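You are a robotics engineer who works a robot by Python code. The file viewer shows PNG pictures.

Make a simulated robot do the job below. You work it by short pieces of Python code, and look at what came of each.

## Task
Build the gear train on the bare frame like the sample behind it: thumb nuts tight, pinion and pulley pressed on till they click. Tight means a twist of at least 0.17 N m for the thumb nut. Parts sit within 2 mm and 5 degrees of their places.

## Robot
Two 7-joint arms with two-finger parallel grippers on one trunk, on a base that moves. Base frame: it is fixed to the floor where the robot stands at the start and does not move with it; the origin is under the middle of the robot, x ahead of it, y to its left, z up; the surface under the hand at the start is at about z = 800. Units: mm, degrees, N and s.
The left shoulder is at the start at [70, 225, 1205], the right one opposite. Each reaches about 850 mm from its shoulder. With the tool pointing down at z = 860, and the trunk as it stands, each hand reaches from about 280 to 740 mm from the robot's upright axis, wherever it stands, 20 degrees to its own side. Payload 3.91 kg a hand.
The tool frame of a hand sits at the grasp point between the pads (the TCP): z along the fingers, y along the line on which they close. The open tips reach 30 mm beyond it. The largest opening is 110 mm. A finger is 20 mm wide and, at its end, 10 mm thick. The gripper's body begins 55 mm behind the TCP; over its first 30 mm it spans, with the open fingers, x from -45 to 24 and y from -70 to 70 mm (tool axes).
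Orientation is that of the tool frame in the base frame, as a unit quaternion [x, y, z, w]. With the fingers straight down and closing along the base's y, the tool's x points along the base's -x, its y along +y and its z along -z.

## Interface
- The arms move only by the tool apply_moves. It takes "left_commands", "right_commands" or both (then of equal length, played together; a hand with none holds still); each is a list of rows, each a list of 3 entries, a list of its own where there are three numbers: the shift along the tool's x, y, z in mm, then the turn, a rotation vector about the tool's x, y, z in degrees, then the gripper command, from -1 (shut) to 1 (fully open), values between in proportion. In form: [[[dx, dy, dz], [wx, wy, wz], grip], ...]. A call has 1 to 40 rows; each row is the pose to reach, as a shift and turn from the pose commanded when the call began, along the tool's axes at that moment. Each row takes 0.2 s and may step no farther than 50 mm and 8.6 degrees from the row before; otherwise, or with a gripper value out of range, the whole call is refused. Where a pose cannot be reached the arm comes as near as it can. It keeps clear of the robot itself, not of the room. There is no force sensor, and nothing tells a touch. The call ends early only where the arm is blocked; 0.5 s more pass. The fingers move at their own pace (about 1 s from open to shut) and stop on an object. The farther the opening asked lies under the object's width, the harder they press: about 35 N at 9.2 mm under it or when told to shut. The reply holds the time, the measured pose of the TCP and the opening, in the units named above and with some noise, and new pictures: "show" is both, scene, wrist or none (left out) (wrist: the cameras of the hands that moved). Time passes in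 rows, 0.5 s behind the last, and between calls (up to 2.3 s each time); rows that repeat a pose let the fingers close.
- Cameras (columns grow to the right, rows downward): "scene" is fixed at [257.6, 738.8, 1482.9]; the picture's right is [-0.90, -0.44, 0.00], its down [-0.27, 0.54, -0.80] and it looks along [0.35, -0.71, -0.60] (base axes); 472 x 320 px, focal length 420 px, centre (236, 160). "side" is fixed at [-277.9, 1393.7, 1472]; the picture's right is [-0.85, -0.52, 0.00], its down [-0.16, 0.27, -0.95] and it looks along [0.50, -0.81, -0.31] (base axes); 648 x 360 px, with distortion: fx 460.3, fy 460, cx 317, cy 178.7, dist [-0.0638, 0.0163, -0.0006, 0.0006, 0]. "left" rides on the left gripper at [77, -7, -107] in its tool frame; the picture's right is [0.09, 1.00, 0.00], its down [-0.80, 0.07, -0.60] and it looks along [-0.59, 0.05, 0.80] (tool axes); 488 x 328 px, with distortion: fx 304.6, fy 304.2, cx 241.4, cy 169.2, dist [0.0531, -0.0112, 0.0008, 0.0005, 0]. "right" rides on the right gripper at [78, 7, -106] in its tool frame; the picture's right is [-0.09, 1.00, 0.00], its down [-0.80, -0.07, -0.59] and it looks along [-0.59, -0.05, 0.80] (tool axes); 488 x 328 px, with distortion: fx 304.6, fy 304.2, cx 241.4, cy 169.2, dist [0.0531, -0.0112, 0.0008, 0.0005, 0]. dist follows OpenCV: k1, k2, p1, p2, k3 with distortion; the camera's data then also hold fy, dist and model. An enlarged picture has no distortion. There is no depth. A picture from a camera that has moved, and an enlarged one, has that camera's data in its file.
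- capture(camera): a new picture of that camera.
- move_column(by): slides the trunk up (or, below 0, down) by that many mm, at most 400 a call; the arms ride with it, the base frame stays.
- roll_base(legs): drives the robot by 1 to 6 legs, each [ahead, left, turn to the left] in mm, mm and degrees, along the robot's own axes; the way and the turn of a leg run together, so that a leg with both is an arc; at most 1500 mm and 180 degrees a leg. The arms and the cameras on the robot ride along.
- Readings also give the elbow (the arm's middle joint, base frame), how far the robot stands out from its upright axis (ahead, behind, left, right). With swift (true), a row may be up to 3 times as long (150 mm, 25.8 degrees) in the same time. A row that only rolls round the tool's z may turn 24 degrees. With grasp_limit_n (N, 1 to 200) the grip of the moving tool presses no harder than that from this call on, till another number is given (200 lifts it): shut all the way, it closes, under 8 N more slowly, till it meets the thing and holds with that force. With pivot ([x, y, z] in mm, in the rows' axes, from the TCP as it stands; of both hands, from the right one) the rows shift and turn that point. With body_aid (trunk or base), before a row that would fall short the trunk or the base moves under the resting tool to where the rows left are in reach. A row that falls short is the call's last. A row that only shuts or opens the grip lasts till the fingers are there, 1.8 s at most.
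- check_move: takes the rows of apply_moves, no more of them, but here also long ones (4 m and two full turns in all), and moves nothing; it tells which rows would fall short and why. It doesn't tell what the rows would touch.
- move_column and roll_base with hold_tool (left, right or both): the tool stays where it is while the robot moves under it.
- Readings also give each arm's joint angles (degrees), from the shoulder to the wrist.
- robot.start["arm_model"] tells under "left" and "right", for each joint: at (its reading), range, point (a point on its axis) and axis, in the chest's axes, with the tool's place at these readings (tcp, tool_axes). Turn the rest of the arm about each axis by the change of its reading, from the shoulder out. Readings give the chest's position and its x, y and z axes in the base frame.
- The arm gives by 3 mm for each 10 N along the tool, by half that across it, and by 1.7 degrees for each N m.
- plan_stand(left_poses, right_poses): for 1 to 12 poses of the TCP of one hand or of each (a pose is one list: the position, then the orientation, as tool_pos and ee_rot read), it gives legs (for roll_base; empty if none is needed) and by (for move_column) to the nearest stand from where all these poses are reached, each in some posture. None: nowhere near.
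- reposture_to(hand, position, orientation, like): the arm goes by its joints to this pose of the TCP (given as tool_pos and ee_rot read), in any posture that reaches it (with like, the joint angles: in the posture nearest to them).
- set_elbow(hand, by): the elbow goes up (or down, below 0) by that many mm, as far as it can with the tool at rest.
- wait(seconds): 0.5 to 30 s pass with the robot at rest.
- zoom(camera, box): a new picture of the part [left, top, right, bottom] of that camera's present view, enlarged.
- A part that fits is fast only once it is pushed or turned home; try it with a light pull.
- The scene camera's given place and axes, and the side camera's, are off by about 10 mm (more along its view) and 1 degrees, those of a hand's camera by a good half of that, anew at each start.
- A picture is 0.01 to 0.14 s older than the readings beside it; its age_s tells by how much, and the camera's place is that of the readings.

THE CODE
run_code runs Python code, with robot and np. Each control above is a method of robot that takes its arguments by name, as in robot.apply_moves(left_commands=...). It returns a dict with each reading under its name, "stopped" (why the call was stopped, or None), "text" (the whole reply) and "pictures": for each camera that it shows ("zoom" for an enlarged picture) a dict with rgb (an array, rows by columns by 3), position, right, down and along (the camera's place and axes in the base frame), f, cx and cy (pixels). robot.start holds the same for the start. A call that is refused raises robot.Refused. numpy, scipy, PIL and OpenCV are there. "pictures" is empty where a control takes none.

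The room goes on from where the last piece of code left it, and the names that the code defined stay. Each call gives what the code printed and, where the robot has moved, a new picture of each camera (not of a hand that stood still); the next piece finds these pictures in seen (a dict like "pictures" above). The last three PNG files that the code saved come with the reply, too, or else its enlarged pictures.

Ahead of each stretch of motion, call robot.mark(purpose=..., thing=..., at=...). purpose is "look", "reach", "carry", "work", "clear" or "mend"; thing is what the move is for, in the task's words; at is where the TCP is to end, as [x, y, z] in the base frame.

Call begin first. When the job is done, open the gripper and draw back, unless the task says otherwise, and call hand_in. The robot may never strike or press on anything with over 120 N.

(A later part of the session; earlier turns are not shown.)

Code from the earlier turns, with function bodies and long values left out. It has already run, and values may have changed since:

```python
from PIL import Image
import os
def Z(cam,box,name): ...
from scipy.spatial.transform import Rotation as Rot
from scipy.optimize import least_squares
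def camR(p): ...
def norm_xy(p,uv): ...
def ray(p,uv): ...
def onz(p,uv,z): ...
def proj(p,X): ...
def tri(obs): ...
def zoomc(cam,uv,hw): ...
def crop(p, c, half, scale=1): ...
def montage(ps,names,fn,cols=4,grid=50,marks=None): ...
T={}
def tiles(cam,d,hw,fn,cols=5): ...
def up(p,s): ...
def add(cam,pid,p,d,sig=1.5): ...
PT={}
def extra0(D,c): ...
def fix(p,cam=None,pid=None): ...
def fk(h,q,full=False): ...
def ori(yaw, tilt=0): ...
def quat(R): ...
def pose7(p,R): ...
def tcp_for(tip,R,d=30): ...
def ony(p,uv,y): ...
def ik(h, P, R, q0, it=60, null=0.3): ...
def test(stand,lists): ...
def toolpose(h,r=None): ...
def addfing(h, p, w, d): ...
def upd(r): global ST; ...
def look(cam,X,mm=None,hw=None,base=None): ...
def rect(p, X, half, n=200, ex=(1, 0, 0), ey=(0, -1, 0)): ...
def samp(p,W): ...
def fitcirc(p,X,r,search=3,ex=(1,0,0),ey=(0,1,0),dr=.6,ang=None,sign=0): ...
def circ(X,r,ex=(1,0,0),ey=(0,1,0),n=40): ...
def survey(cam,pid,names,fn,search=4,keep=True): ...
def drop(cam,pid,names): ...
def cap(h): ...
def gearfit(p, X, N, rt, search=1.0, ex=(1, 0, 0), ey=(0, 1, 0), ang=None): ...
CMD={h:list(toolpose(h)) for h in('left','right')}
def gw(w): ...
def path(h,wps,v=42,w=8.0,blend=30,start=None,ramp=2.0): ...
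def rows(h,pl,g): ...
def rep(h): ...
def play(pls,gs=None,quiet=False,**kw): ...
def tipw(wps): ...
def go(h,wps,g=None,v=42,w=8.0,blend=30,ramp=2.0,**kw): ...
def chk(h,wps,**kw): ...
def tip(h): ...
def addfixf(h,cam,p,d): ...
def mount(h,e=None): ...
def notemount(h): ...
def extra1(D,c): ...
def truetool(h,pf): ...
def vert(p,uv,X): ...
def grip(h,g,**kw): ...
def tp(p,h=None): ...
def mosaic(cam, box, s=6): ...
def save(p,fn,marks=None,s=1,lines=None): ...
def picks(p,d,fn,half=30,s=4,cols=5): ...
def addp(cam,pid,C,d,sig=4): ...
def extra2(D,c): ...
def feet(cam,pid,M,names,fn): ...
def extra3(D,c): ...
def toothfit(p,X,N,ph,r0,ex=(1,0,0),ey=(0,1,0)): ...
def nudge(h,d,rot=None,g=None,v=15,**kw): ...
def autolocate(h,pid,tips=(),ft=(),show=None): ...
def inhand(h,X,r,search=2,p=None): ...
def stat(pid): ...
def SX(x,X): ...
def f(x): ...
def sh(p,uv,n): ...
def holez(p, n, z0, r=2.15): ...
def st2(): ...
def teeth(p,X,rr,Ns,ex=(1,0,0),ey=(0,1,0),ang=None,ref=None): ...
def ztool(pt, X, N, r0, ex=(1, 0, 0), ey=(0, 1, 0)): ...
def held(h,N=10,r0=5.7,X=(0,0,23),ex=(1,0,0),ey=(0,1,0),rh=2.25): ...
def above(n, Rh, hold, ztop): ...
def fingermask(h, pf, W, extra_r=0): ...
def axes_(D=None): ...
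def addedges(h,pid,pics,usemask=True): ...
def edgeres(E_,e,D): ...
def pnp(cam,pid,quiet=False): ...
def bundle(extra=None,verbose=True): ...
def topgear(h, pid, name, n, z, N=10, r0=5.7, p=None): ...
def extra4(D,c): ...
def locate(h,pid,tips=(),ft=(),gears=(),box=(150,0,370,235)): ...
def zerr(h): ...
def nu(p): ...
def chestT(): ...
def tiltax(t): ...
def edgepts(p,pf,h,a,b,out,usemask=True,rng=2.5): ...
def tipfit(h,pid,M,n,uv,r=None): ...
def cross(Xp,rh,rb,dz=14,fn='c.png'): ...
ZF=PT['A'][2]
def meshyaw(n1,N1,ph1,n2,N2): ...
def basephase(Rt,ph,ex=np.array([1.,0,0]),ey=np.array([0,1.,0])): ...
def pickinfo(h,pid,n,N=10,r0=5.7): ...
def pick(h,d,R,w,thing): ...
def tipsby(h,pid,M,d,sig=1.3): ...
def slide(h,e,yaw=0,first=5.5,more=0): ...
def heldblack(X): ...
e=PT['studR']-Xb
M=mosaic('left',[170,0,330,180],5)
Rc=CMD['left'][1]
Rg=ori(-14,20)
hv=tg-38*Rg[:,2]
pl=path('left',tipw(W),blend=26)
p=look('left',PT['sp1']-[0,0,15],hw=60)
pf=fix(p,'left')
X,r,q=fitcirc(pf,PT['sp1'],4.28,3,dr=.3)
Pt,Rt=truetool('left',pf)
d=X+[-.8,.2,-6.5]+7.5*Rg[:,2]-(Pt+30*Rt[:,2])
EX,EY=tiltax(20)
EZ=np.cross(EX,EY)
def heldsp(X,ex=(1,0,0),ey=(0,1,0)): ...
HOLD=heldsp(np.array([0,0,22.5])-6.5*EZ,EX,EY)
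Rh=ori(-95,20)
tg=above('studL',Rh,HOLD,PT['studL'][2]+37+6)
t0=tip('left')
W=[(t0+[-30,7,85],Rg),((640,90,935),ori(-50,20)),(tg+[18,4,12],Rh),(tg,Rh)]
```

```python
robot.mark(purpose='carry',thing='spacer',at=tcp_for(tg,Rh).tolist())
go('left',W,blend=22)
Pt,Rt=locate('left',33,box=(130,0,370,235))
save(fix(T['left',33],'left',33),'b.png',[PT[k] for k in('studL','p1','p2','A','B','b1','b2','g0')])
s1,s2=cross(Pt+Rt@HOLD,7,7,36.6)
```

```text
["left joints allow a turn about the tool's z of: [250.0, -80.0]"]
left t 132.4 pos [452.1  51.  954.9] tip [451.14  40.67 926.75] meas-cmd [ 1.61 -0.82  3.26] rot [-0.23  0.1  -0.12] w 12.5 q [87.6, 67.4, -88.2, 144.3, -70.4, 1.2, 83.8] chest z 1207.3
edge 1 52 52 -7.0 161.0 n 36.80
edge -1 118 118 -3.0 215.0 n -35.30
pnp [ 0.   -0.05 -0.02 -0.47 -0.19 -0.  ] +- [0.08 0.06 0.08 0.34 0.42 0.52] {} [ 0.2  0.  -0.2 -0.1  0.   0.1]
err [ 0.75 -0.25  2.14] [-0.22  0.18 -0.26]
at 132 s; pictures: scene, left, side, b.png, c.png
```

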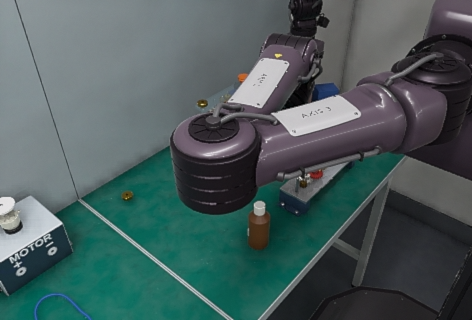

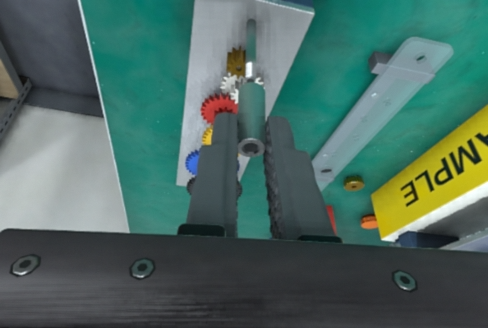

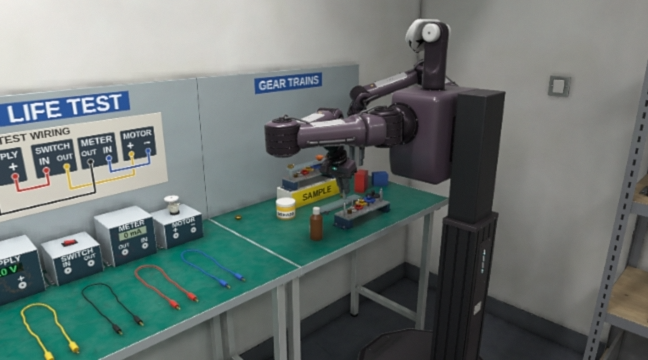

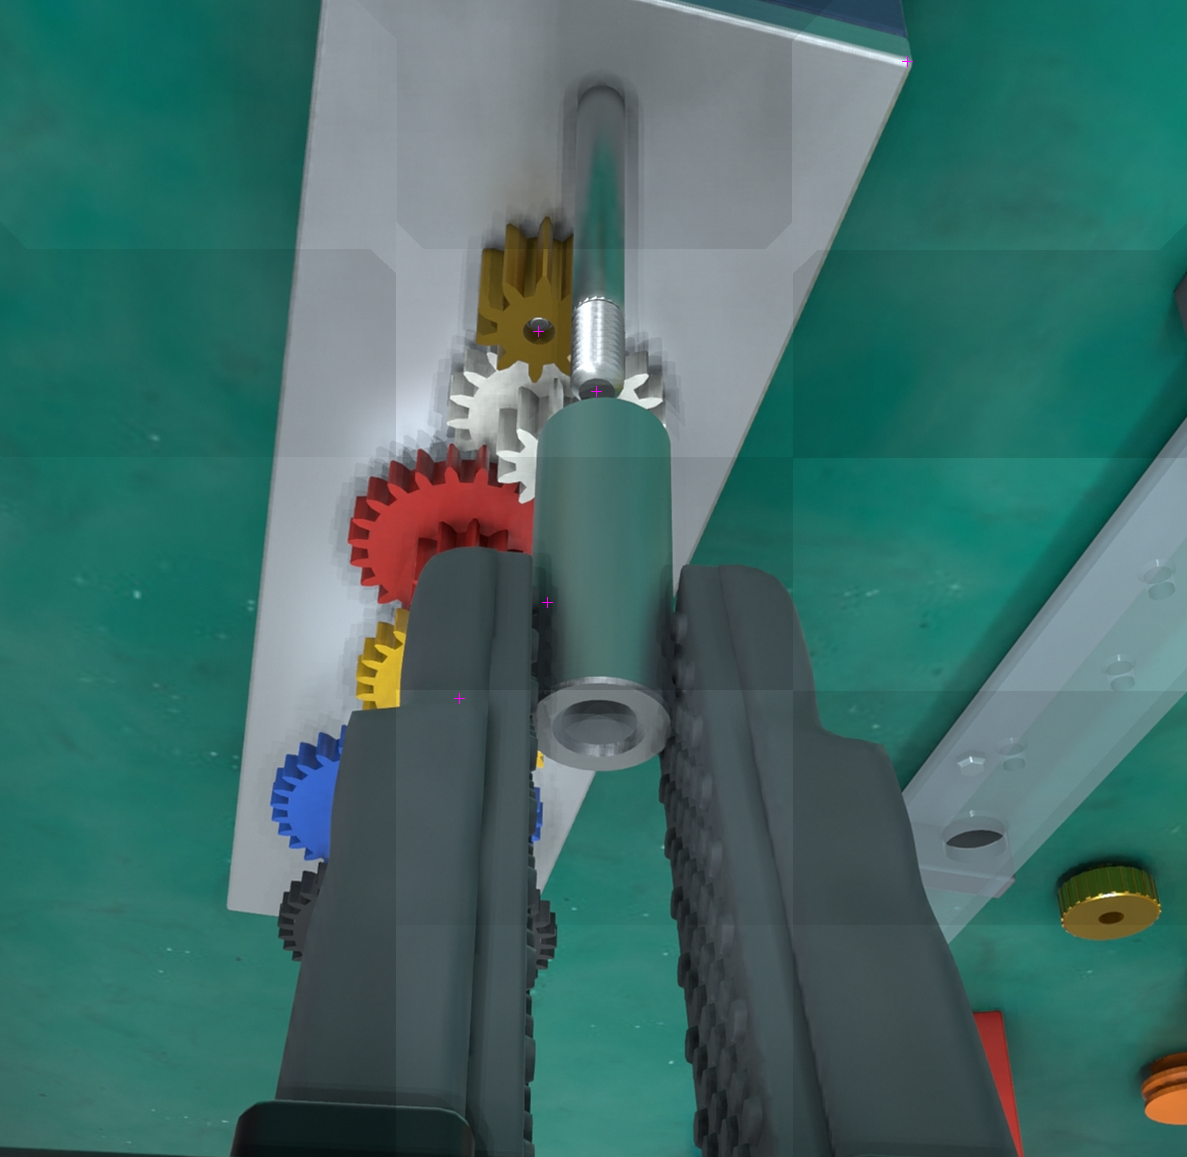

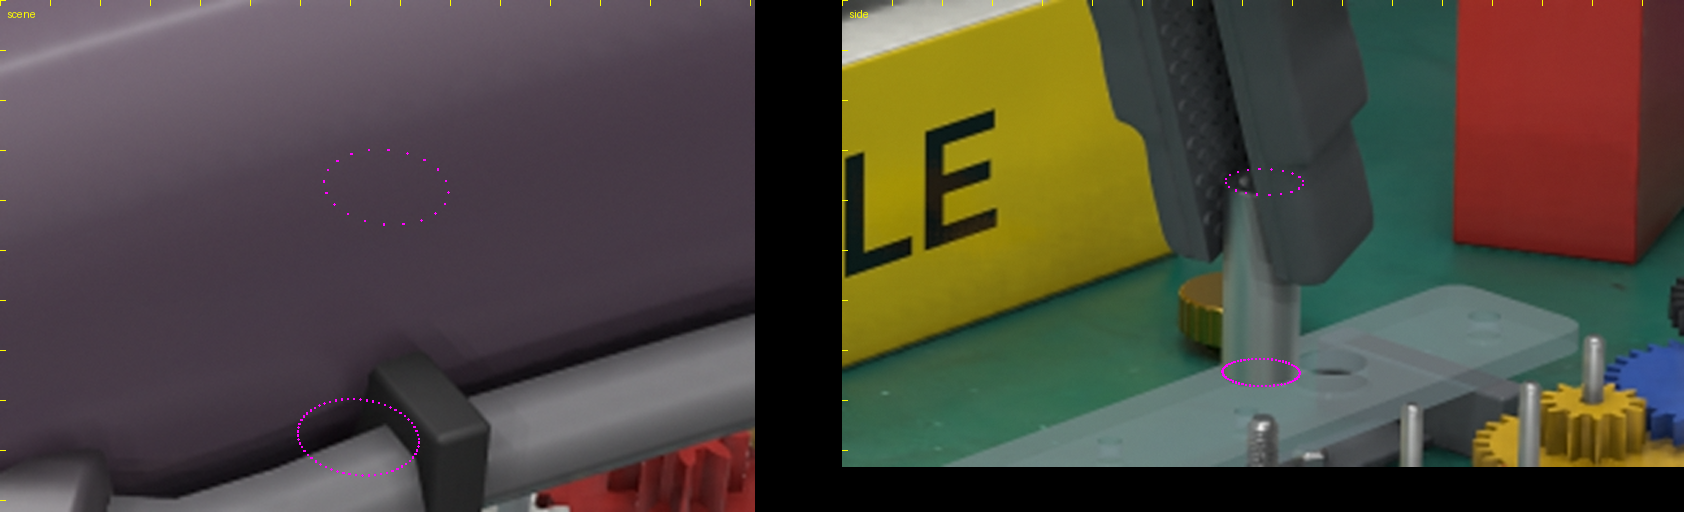

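```python
M=T['left',33]
Pt,Rt=tipsby('left',33,M,dict(g0=(539,330),studL=(597,391.5)),1.5)
Xb=Pt+Rt@(HOLD+36.8*EZ+[0,.2,0]);e=PT['studL']-Xb;print(e,Pt-CMD['left'][0])
robot.mark(purpose='carry',thing='spacer',at=[450,52,893])
z0=zerr('left');slide('left',e,first=7)
if zerr('left')<4:
    nudge('left',[0,0,-46],v=12,ramp=1)
s1,s2=cross(np.r_[PT['studL'][:2],ZF+36.8],7,7,36.6)
```

```text
pnp [-0.01 -0.04 -0.02 -0.54 -0.18  0.1 ] +- [0.07 0.05 0.07 0.26 0.28 0.27] {'g0': [-0.4, 0.3], 'studL': [-0.1, -0.3]} [ 0.1  0.  -0.1 -0.2 -0.1  0.1]
[-0.69  0.6  -8.36] [ 0.69 -0.36  2.12]
["left joints allow a turn about the tool's z of: [250.0, -90.0]"]
left t 133.8 pos [449.5  53.2 938.4] tip [448.57  42.91 910.23] meas-cmd [-0.31  0.78  2.12] rot [-0.14 -0.   -0.18] w 12.5 q [84.5, 67.9, -88.5, 143.9, -69.3, -1.6, 81.9] chest z 1202.2
["left joints allow a turn about the tool's z of: [250.0, -90.0]"]
left t 135.1 pos [450.6  52.  893. ] tip [449.61  41.72 864.84] meas-cmd [ 0.79 -0.42  2.72] rot [-0.13  0.18 -0.05] w 12.4 q [77.5, 66.8, -92.9, 140.0, -64.3, -10.0, 75.4] chest z 1202.4
at 135 s; pictures: scene, left, side, c.png
```

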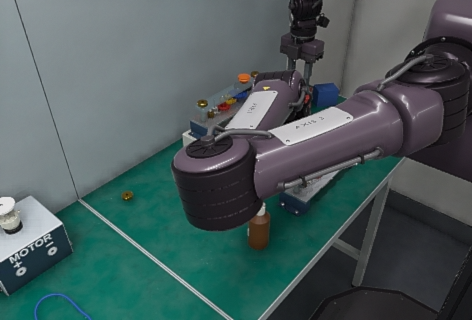

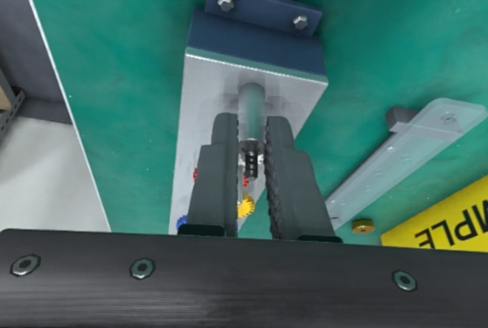

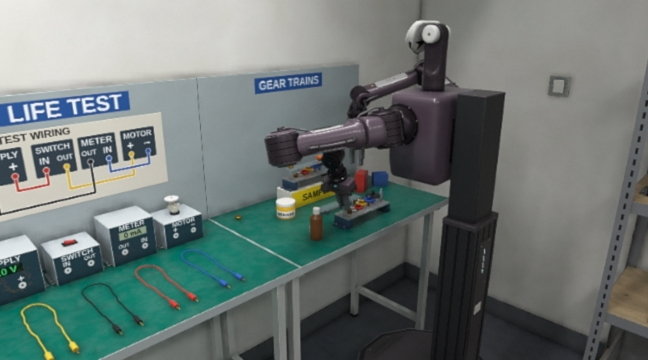

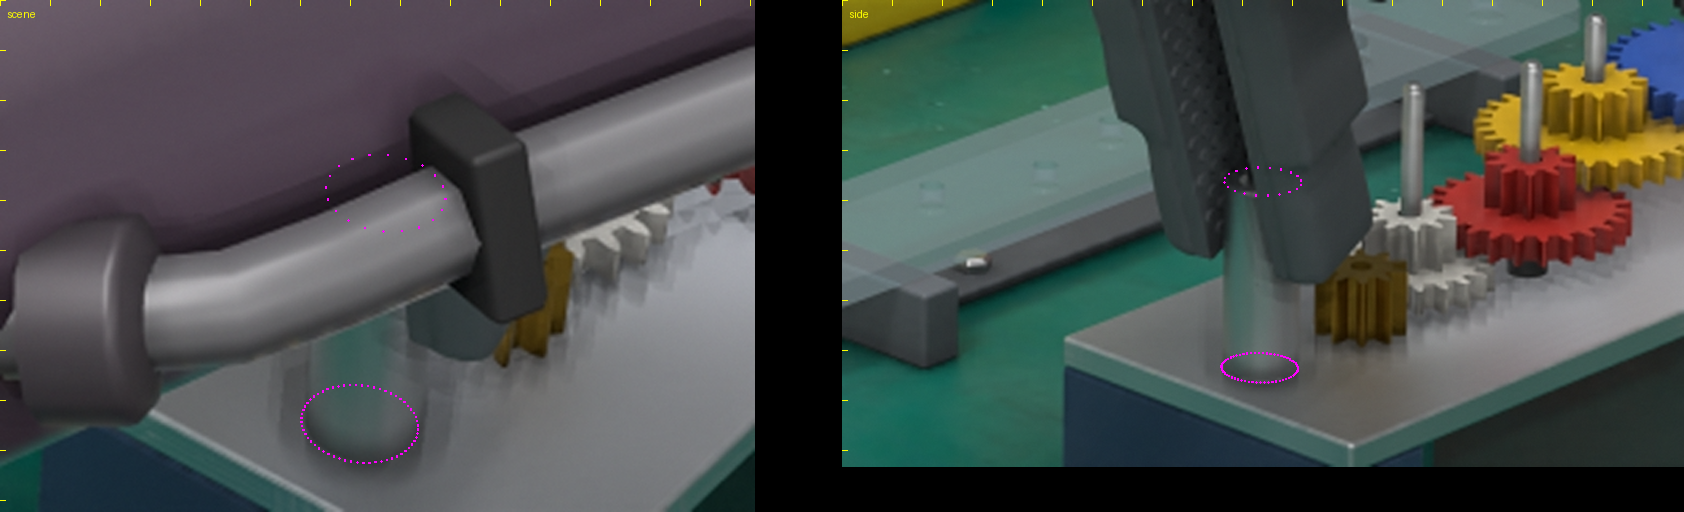

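```python
pc=(PT['plL']+PT['plR'])/2;dv=PT['plR']-PT['plL'];yp=np.degrees(np.arctan2(dv[1],dv[0]));print(pc,yp,np.linalg.norm(dv),np.linalg.norm(PT['studR']-PT['studL']))
robot.mark(purpose='clear',thing='spacer',at=[450,52,935])
grip('left',gw(21),quiet=True)
t0=tip('left');Rc=CMD['left'][1]
W=[(t0+[0,0,45],Rc),((530,-40,905),ori(yp,6)),(pc*[1,1,0]+[0,0,872],ori(yp)),(pc*[1,1,0]+[0,0,846],ori(yp))]
chk('left',W+[(pc*[1,1,0]+[0,0,812],ori(yp))])
robot.mark(purpose='reach',thing='top plate',at=[553,-99,876])
pl=path('left',tipw(W),blend=20)
play({'left':pl},{'left':[gw(21)]*3+[gw(54)]*(len(pl)-3)})
cap('left');notemount('left');M34=mosaic('left',[170,0,330,235],5)
O,ax,an=axes_()
def platepts(L,Rr):
    a=(Rr-L)/np.linalg.norm(Rr-L);n=np.array([-a[1],a[0],0])
    return {k:L+a*((PT[k]-PT['studL'])@ax)+n*((PT[k]-PT['studL'])@an) for k in('studL','p1','p2','p3','p4','p5','studR')}
save(fix(M34),'a.png',list(platepts(PT['plL'],PT['plR']).values()))
```

```text
[553.1  -98.78 819.39] -104.00687429578576 206.99773125271437 206.94252240043195
["left joints allow a turn about the tool's z of: [250.0, -90.0]"]
9 every row is in reach
["left joints allow a turn about the tool's z of: [270.0, -90.0]"]
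left t 138.9 pos [552.9 -99.2 878.1] tip [552.95 -99.16 848.1 ] meas-cmd [-0.2  -0.42  2.1 ] rot [ 0.07 -0.09 -0.12] w 53.6 q [98.6, 11.8, -111.5, 96.6, -69.4, 5.9, 82.2] chest z 1204.3
at 139 s; pictures: scene, left, side, a.png
```

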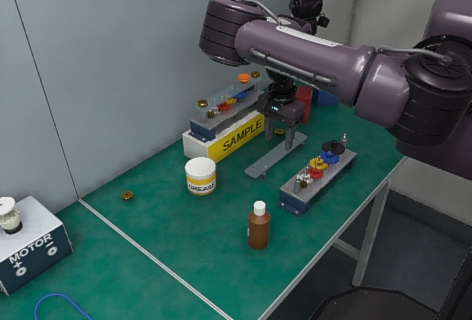

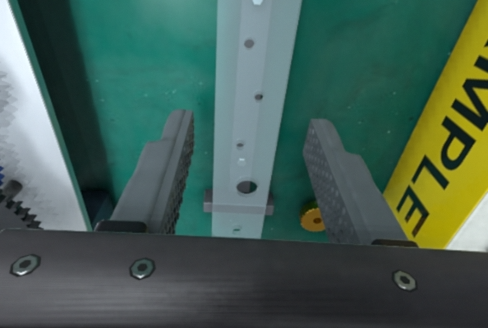

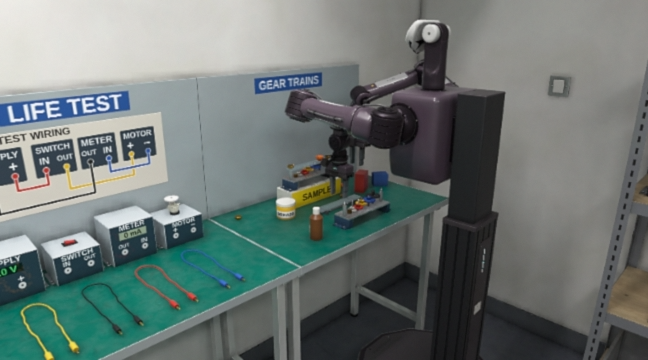

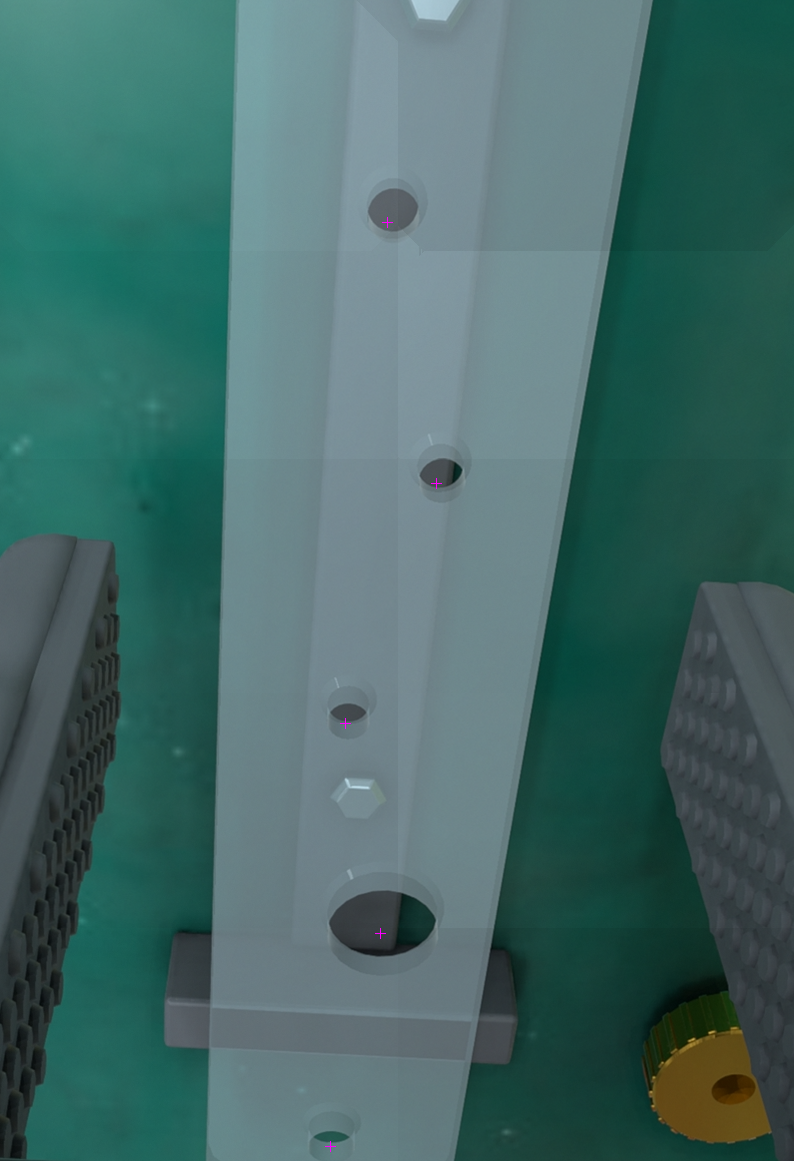

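```python
pf=fix(M34);PP=platepts(PT['plL'],PT['plR']);HR=dict(p1=2.6,p2=2.6,p3=2.6,p4=2.6,p5=7.7,studL=3.6,studR=3.6);ls=[]
for k,uv in dict(p2=(393,217),p3=(440,480),p4=(348,721),p5=(382,933),studR=(331,1146)).items():
    X=onz(pf,uv,819.4);d=pf['position']-X;a0=np.degrees(np.arctan2(d[1],d[0]))
    Xc,r,q=fitcirc(pf,X,HR[k],search=0,dr=.45,ang=np.arange(0,360,4));print(k,Xc-PP[k],round(r,2),round(q,3));ls.append(circ(Xc,r))
a=dv/np.linalg.norm(dv);n=np.array([-a[1],a[0],0])
for uv in[(237,20),(222,500),(209,1100),(649,20),(570,500),(463,1100),(640,20),(562,500)]: print(uv,round((onz(pf,uv,819.4)-pc)@n,2))
Pt,Rt=truetool('left',pf);print(Pt,Pt-CMD['left'][0],np.degrees(Rot.from_matrix(Rt@CMD['left'][1].T).as_rotvec()))
s=look('side',PT['plL'],hw=20);s_=look('scene',PT['plL'],hw=24);montage([up(s,1.3),up(s_,1.5)],['',''],'b.png',2)
save(pf,'a.png',lines=np.vstack(ls))
```

```text
p2 [0.68 0.7  0.01] 2.47 0.057
p3 [0.58 0.32 0.01] 2.57 0.029
p4 [0.41 0.32 0.02] 2.57 0.03
p5 [0.27 0.01 0.02] 7.59 0.026
studR [0.09 0.01 0.03] 3.55 0.045
(237, 20) -18.43
(222, 500) -18.81
(209, 1100) -18.71
(649, 20) 19.79
(570, 500) 19.98
(463, 1100) 19.14
(640, 20) 18.95
(562, 500) 19.09
[553.63 -98.24 878.7 ] [0.53 0.53 2.7 ] [ 0.05 -0.02 -0.26]
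at 139 s; pictures: b.png, a.png
```

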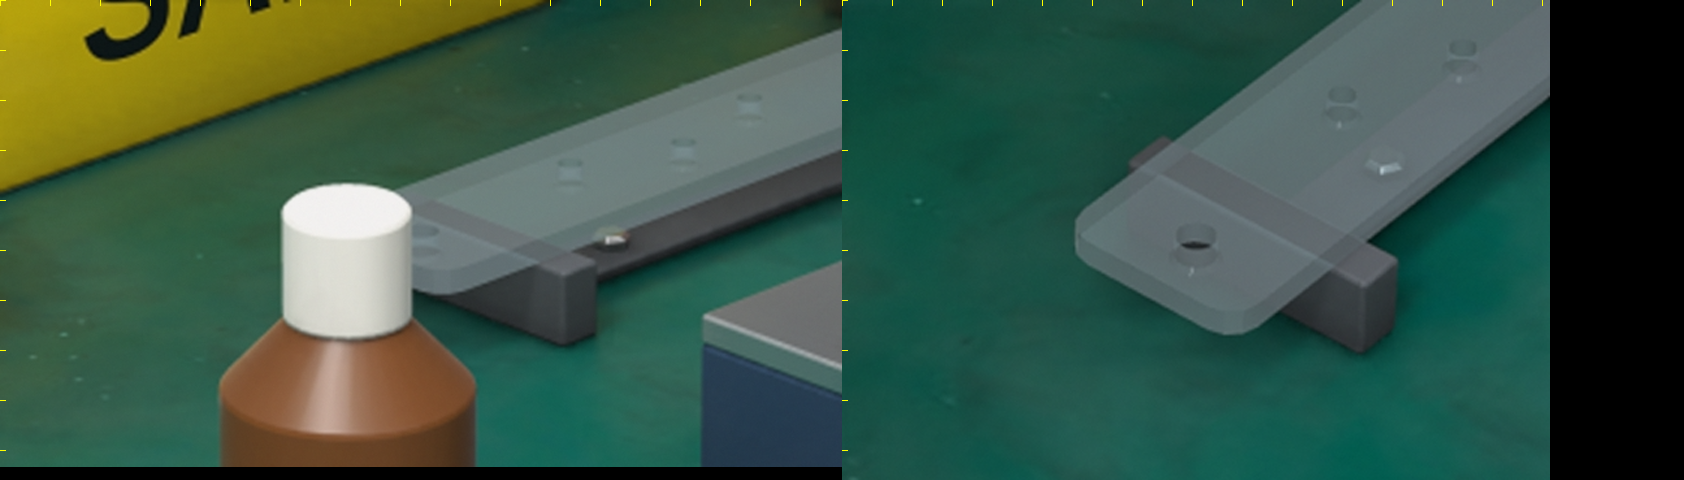

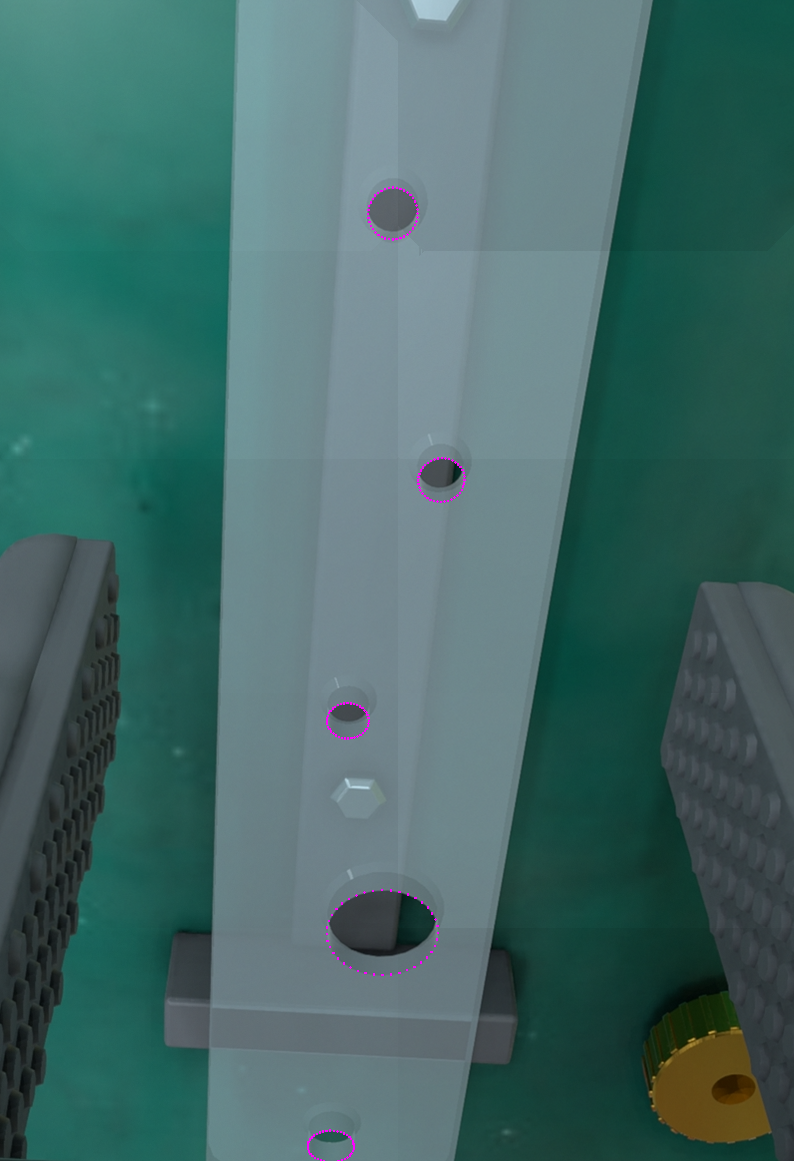

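```python
d=np.array([-.1,-.2,-37.7])
pick('left',d,ori(yp),50,'top plate')
def heldplate(x0,fn='a.png',keys=('p2','p3','p4','p5','studR'),M=None,search=1.2):
    # x: centre (3), yaw, pitch of the plate's top face in the tool frame
    M=M or mosaic('left',[170,0,330,235],6);pt=tp(M,'left')
    loc={k:np.array([-((PT[k]-PT['studL'])@ax-103.5),(PT[k]-PT['studL'])@an,0]) for k in HR}
    def Rm(x): return Rot.from_euler('zy',[x[3],x[4]],degrees=True).as_matrix()
    def W(x,k): return x[:3]+Rm(x)@loc[k]
    x=np.array(x0,float)
    for it in range(2):
        ob={}
        for k in keys:
            uv=proj(pt,W(x,k))[0]
            if not(20<uv[1]<pt['rgb'].shape[0]-20):continue
            Xc,r,q=fitcirc(pt,W(x,k),HR[k],search if it==0 else 0,Rm(x)[:,0],Rm(x)[:,1],dr=.35,ang=np.arange(0,360,4));ob[k]=(proj(pt,Xc)[0],r,q)
        s=least_squares(lambda y:np.r_[np.concatenate([proj(pt,W(y,k))[0]-o[0] for k,o in ob.items()]),(y[4]-x0[4])/.3],x,loss='soft_l1',f_scale=1.5);x=s.x
    print('plate',x,{k:(round(o[1],2),round(o[2],3)) for k,o in ob.items()},s.fun.round(1))
    save(pt,fn,lines=np.vstack([circ(W(x,k),HR[k],Rm(x)[:,0],Rm(x)[:,1]) for k in HR]),s=.8);return x,{k:W(x,k) for k in HR}
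xp,HP=heldplate([0,0,21.6,0,0],search=2.5)
```

```text
["left joints allow a turn about the tool's z of: [270.0, -100.0]"]
["left joints allow a turn about the tool's z of: [270.0, -100.0]"]
left t 141.2 pos [553.6 -99.  841.7] tip [553.65 -98.96 811.7 ] meas-cmd [ 0.6  -0.02  3.4 ] rot [ 0.07 -0.09 -0.21] w 36.9 q [95.3, 10.3, -114.8, 93.8, -65.8, 3.4, 81.0] chest z 1203.9
plate [-0.63  0.09 21.52 -0.06 -0.05] {'p2': (np.float64(2.57), 0.02), 'p3': (np.float64(2.56), 0.015), 'p4': (np.float64(2.58), 0.021), 'p5': (np.float64(7.52), 0.036)} [ 0.   0.1  0.1 -0.4 -0.2  0.6  0.1 -0.3 -0.2]
at 141 s; pictures: scene, left, side, a.png
```

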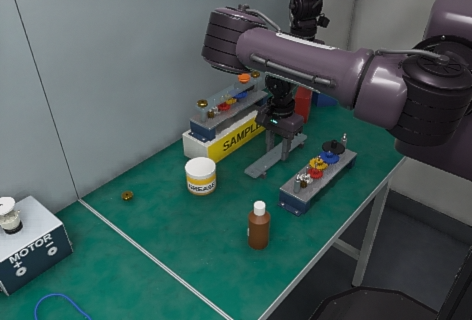

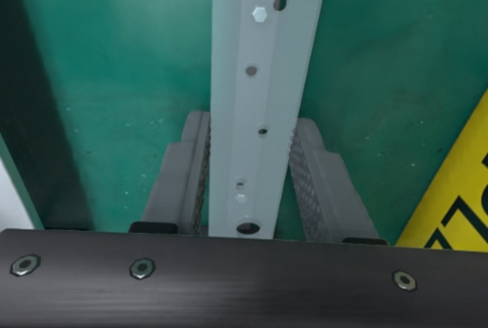

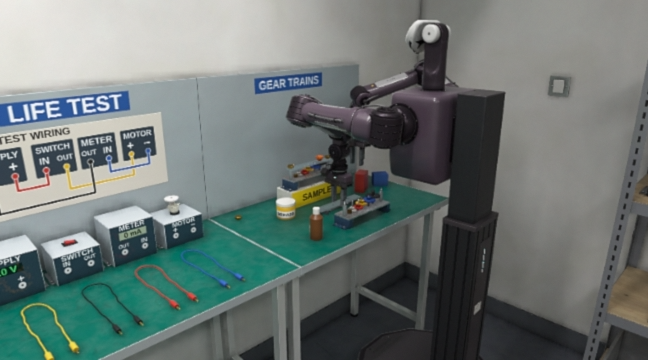

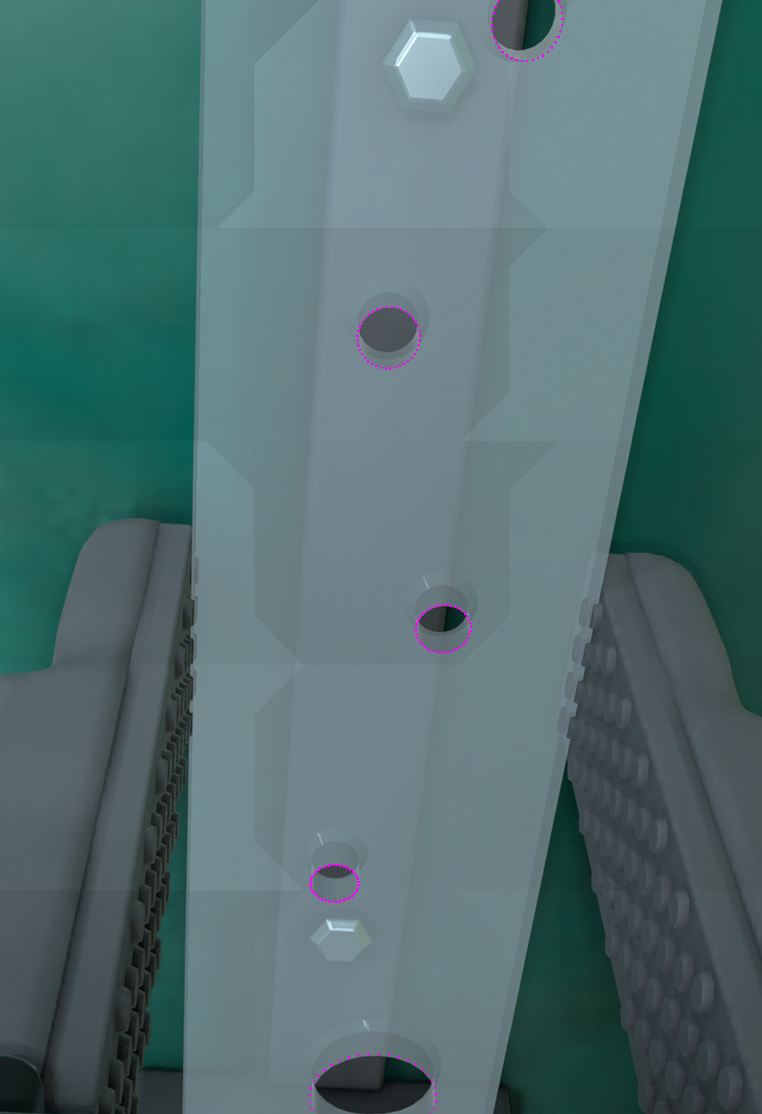

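```python
yf=np.degrees(np.arctan2(ax[1],ax[0]));PT['mid']=(PT['studL']+PT['studR'])/2
Rh=ori(yf+.15);tg=above('mid',Rh,xp[:3],PT['mid'][2]+5+6)-[0,0,1];print(yf,tg)
t0=tip('left')
W=[(t0+[0,0,100],ori(yp)),(tg+[6,-1,18],Rh),(tg,Rh)]
chk('left',W+[(tg-[0,0,24],Rh)])
robot.mark(purpose='carry',thing='top plate',at=(tg+[0,0,30]).tolist())
go('left',W,blend=20,v=32)
Pt,Rt=locate('left',35,box=(150,0,350,235))
save(fix(T['left',35],'left',35),'b.png',[PT[k] for k in('p1','p2','p3','p4','p5','hub','studR')])
xp,HP=heldplate(xp)
```

```text
-104.08039778372383 [424.71 -55.87 893.5 ]
9 every row is in reach
["left joints allow a turn about the tool's z of: [290.0, -60.0]"]
left t 143.6 pos [425.  -55.  924.4] tip [424.99 -55.08 894.4 ] meas-cmd [0.29 0.87 0.9 ] rot [-0.16  0.02 -0.13] w 36.8 q [109.3, 15.0, -109.4, 127.5, -67.5, 6.1, 108.6] chest z 1204.6
edge 1 37 40 55.0 215.0 n 35.05
edge -1 30 30 60.0 114.0 n -36.65
pnp [-0.01  0.06  0.01  0.53  0.44 -0.53] +- [0.09 0.08 0.07 0.32 0.55 0.44] {} [-0.4 -0.2  0.1  0.5  0.1 -0.3]
err [-0.53 -0.27  1.11] [-0.19 -0.01 -0.2 ]
plate [-0.73  0.05 21.62 -0.07 -0.01] {'p2': (np.float64(2.58), 0.012), 'p3': (np.float64(2.56), 0.016), 'p4': (np.float64(2.57), 0.022)} [ 0.   0.2  0.  -0.4 -0.1  0.2  0.2]
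at 144 s; pictures: scene, left, side, b.png, a.png
```

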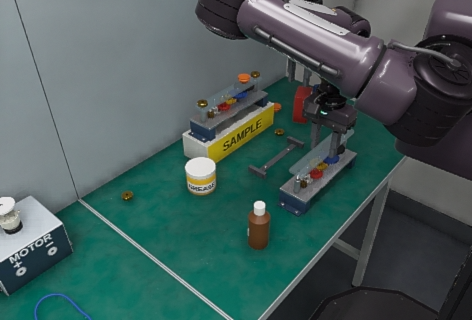

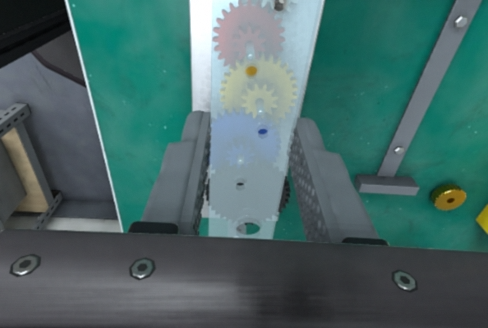

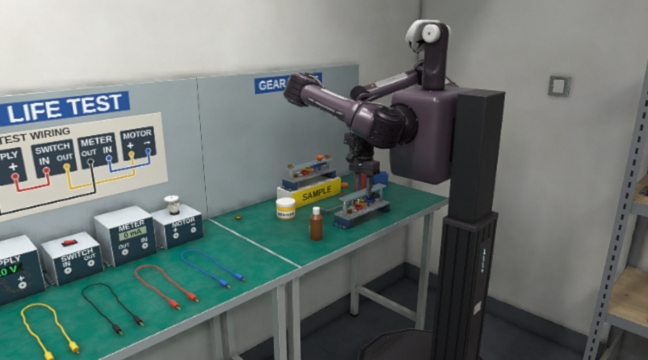

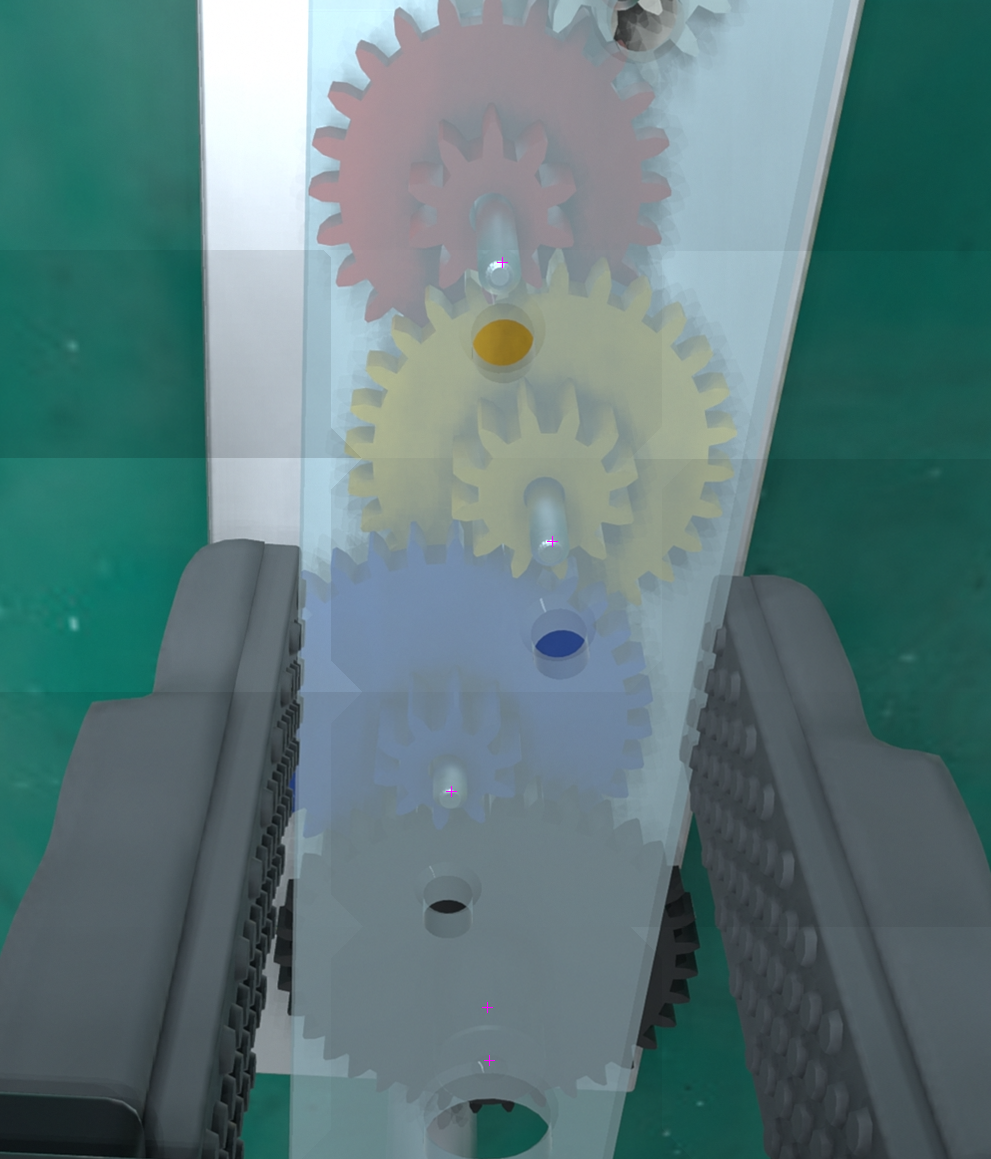

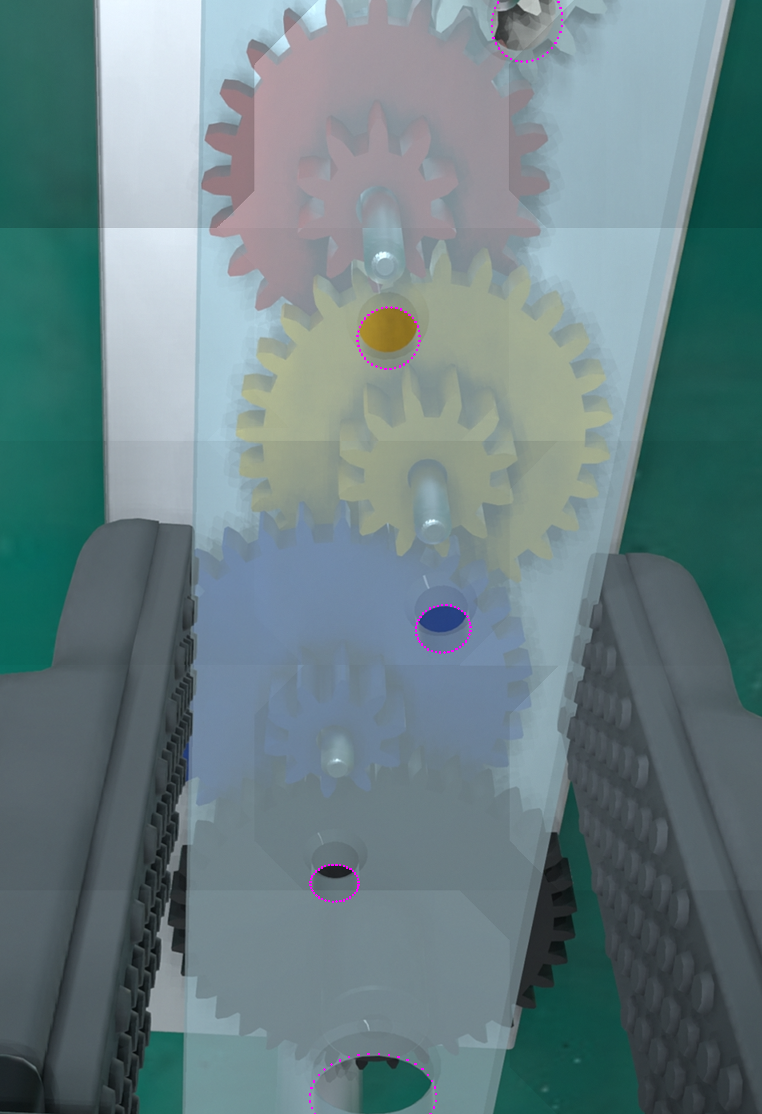

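```python
M=T['left',35]
dd=dict(p2=(499.5,276),p3=(551,552),p4=(451,798));C=picks(M,dd,'a.png',25,6)
Pt,Rt=tipsby('left',35,M,dd)
EP={k:PT[k]-(Pt+Rt@v) for k,v in HP.items()}
for k,v in EP.items():print(k,v)
def ends(Pt,Rt,fn='c.png'):
    a=[]
    for k in('studL','studR'):
        X=Pt+Rt@HP[k];L=np.vstack([circ(X,3.6,n=24),circ(X-[0,0,5],4.3,n=24)])
        for c,hw,s in(('scene',16,1.5),('side',12,1.1)):
            save(fix(up(look(c,X-[0,0,7],hw=hw),s)),'s1.png',lines=L);a.append(dict(rgb=np.array(Image.open('s1.png'))))
    os.remove('s1.png');montage(a,['L scene','L side','R scene','R side'],fn,2)
ends(Pt,Rt)
```

```text
pnp [ 0.02  0.03 -0.    0.74 -0.36 -1.28] +- [0.09 0.06 0.06 0.23 0.25 0.23] {'p2': [0.7, -0.4], 'p3': [0.0, -0.6], 'p4': [-0.4, 1.3]} [-0.1 -0.   0.   0.5  0.1 -0.4]
p1 [  0.28  -0.72 -21.95]
p2 [  0.27  -0.71 -22.03]
p3 [  0.27  -0.71 -22.12]
p4 [  0.26  -0.71 -22.15]
p5 [  0.25  -0.71 -22.36]
studL [  0.29  -0.72 -10.79]
studR [  0.24  -0.71 -11.4 ]
at 144 s; pictures: a.png, c.png
```

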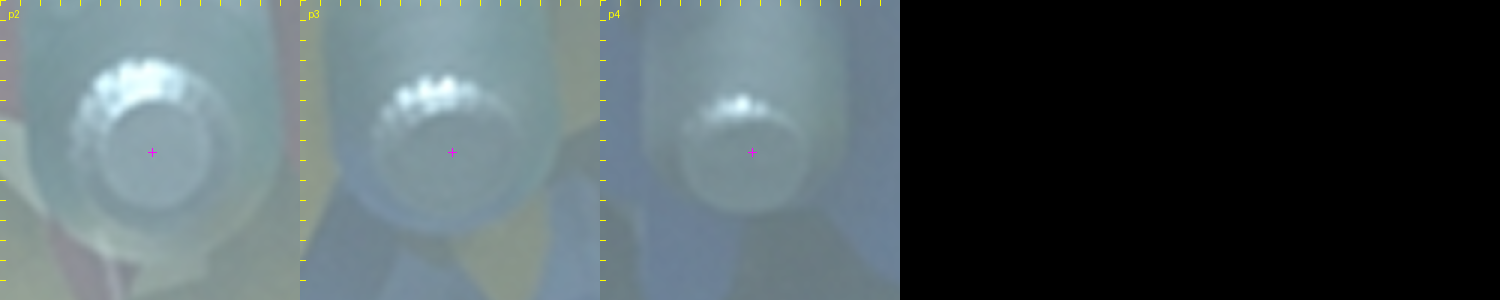

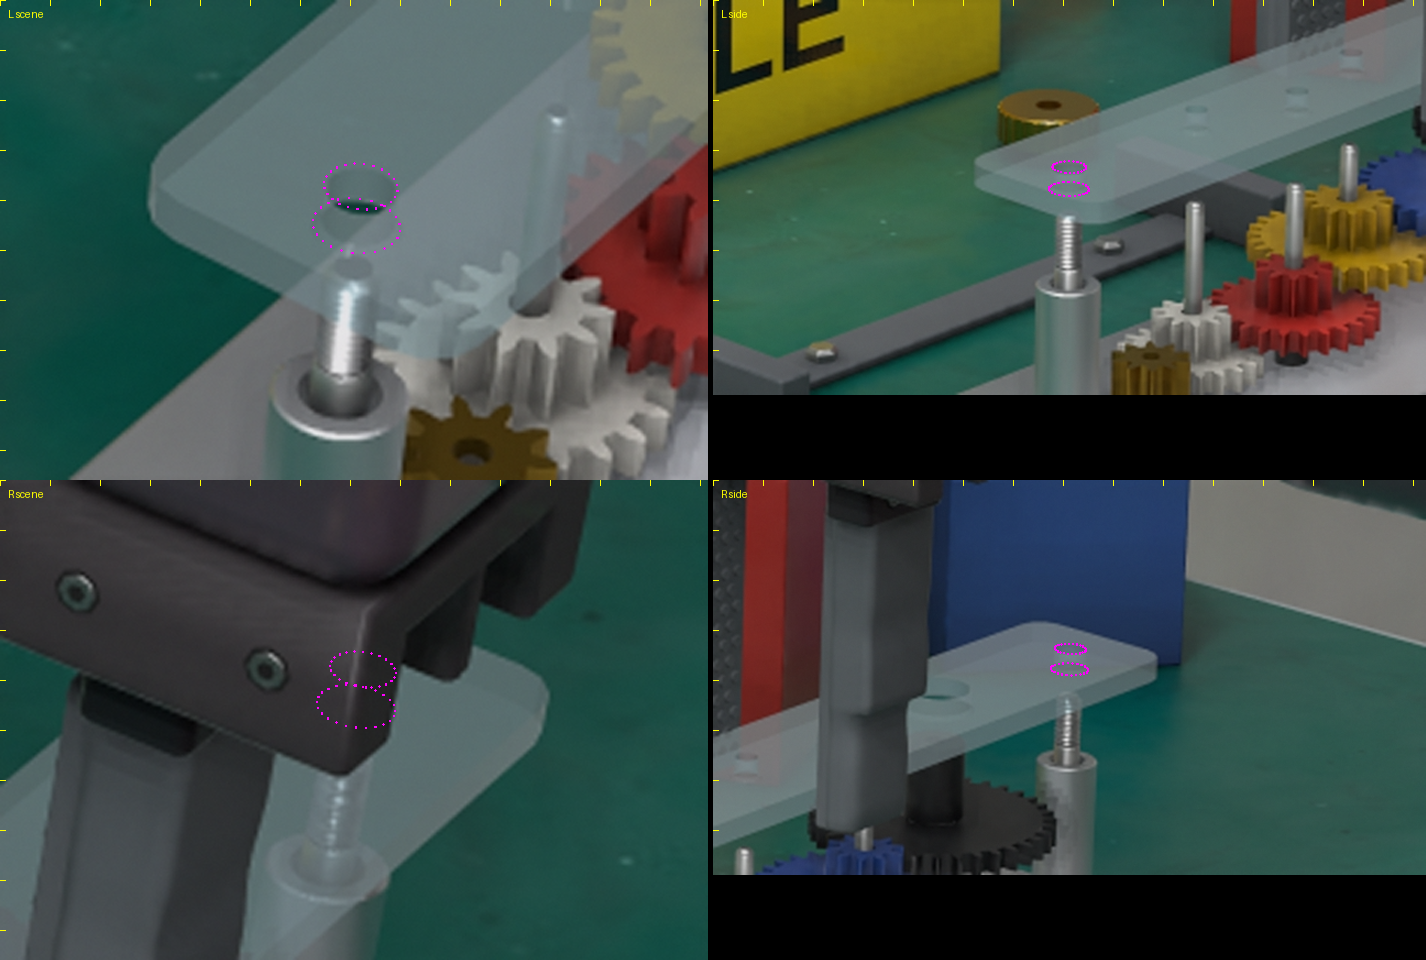

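```python
robot.mark(purpose='carry',thing='top plate',at=[425,-56,902])
slide('left',np.array([.27,-.68,-6.1]),first=8)
Pt,Rt=locate('left',36,box=(150,0,350,235))
M=T['left',36];pf=fix(M,'left',36)
dd={k:proj(pf,PT[k])[0] for k in('p1','p2','p3','p4')};C=picks(M,dd,'b.png',40,4)
xp,HP=heldplate(xp,keys=('p2','p3','p4'),search=.6)
ends(Pt,Rt)
```

```text
["left joints allow a turn about the tool's z of: [290.0, -60.0]"]
left t 144.8 pos [425.1 -55.5 911.6] tip [425.14 -55.55 881.6 ] meas-cmd [0.12 1.05 2.2 ] rot [-0.09 -0.07 -0.13] w 36.8 q [107.6, 14.0, -110.9, 126.4, -66.8, 3.9, 108.1] chest z 1204.5
edge 1 31 32 53.0 109.0 n 36.90
edge -1 28 28 58.0 109.0 n -34.90
pnp [ 0.   -0.05 -0.03 -0.84  0.25 -0.46] +- [0.1  0.09 0.08 0.31 0.52 0.42] {} [-0.3 -0.1  0.1  0.5  0.2 -0.2]
err [-0.41  0.7   1.61] [-0.21  0.01 -0.21]
plate [-0.74  0.07 21.64 -0.07  0.03] {'p2': (np.float64(2.57), 0.024), 'p3': (np.float64(2.56), 0.016), 'p4': (np.float64(2.58), 0.022)} [-0.   0.2  0.1 -0.4 -0.1  0.2  0.1]
at 145 s; pictures: scene, left, side, b.png, a.png, c.png
```

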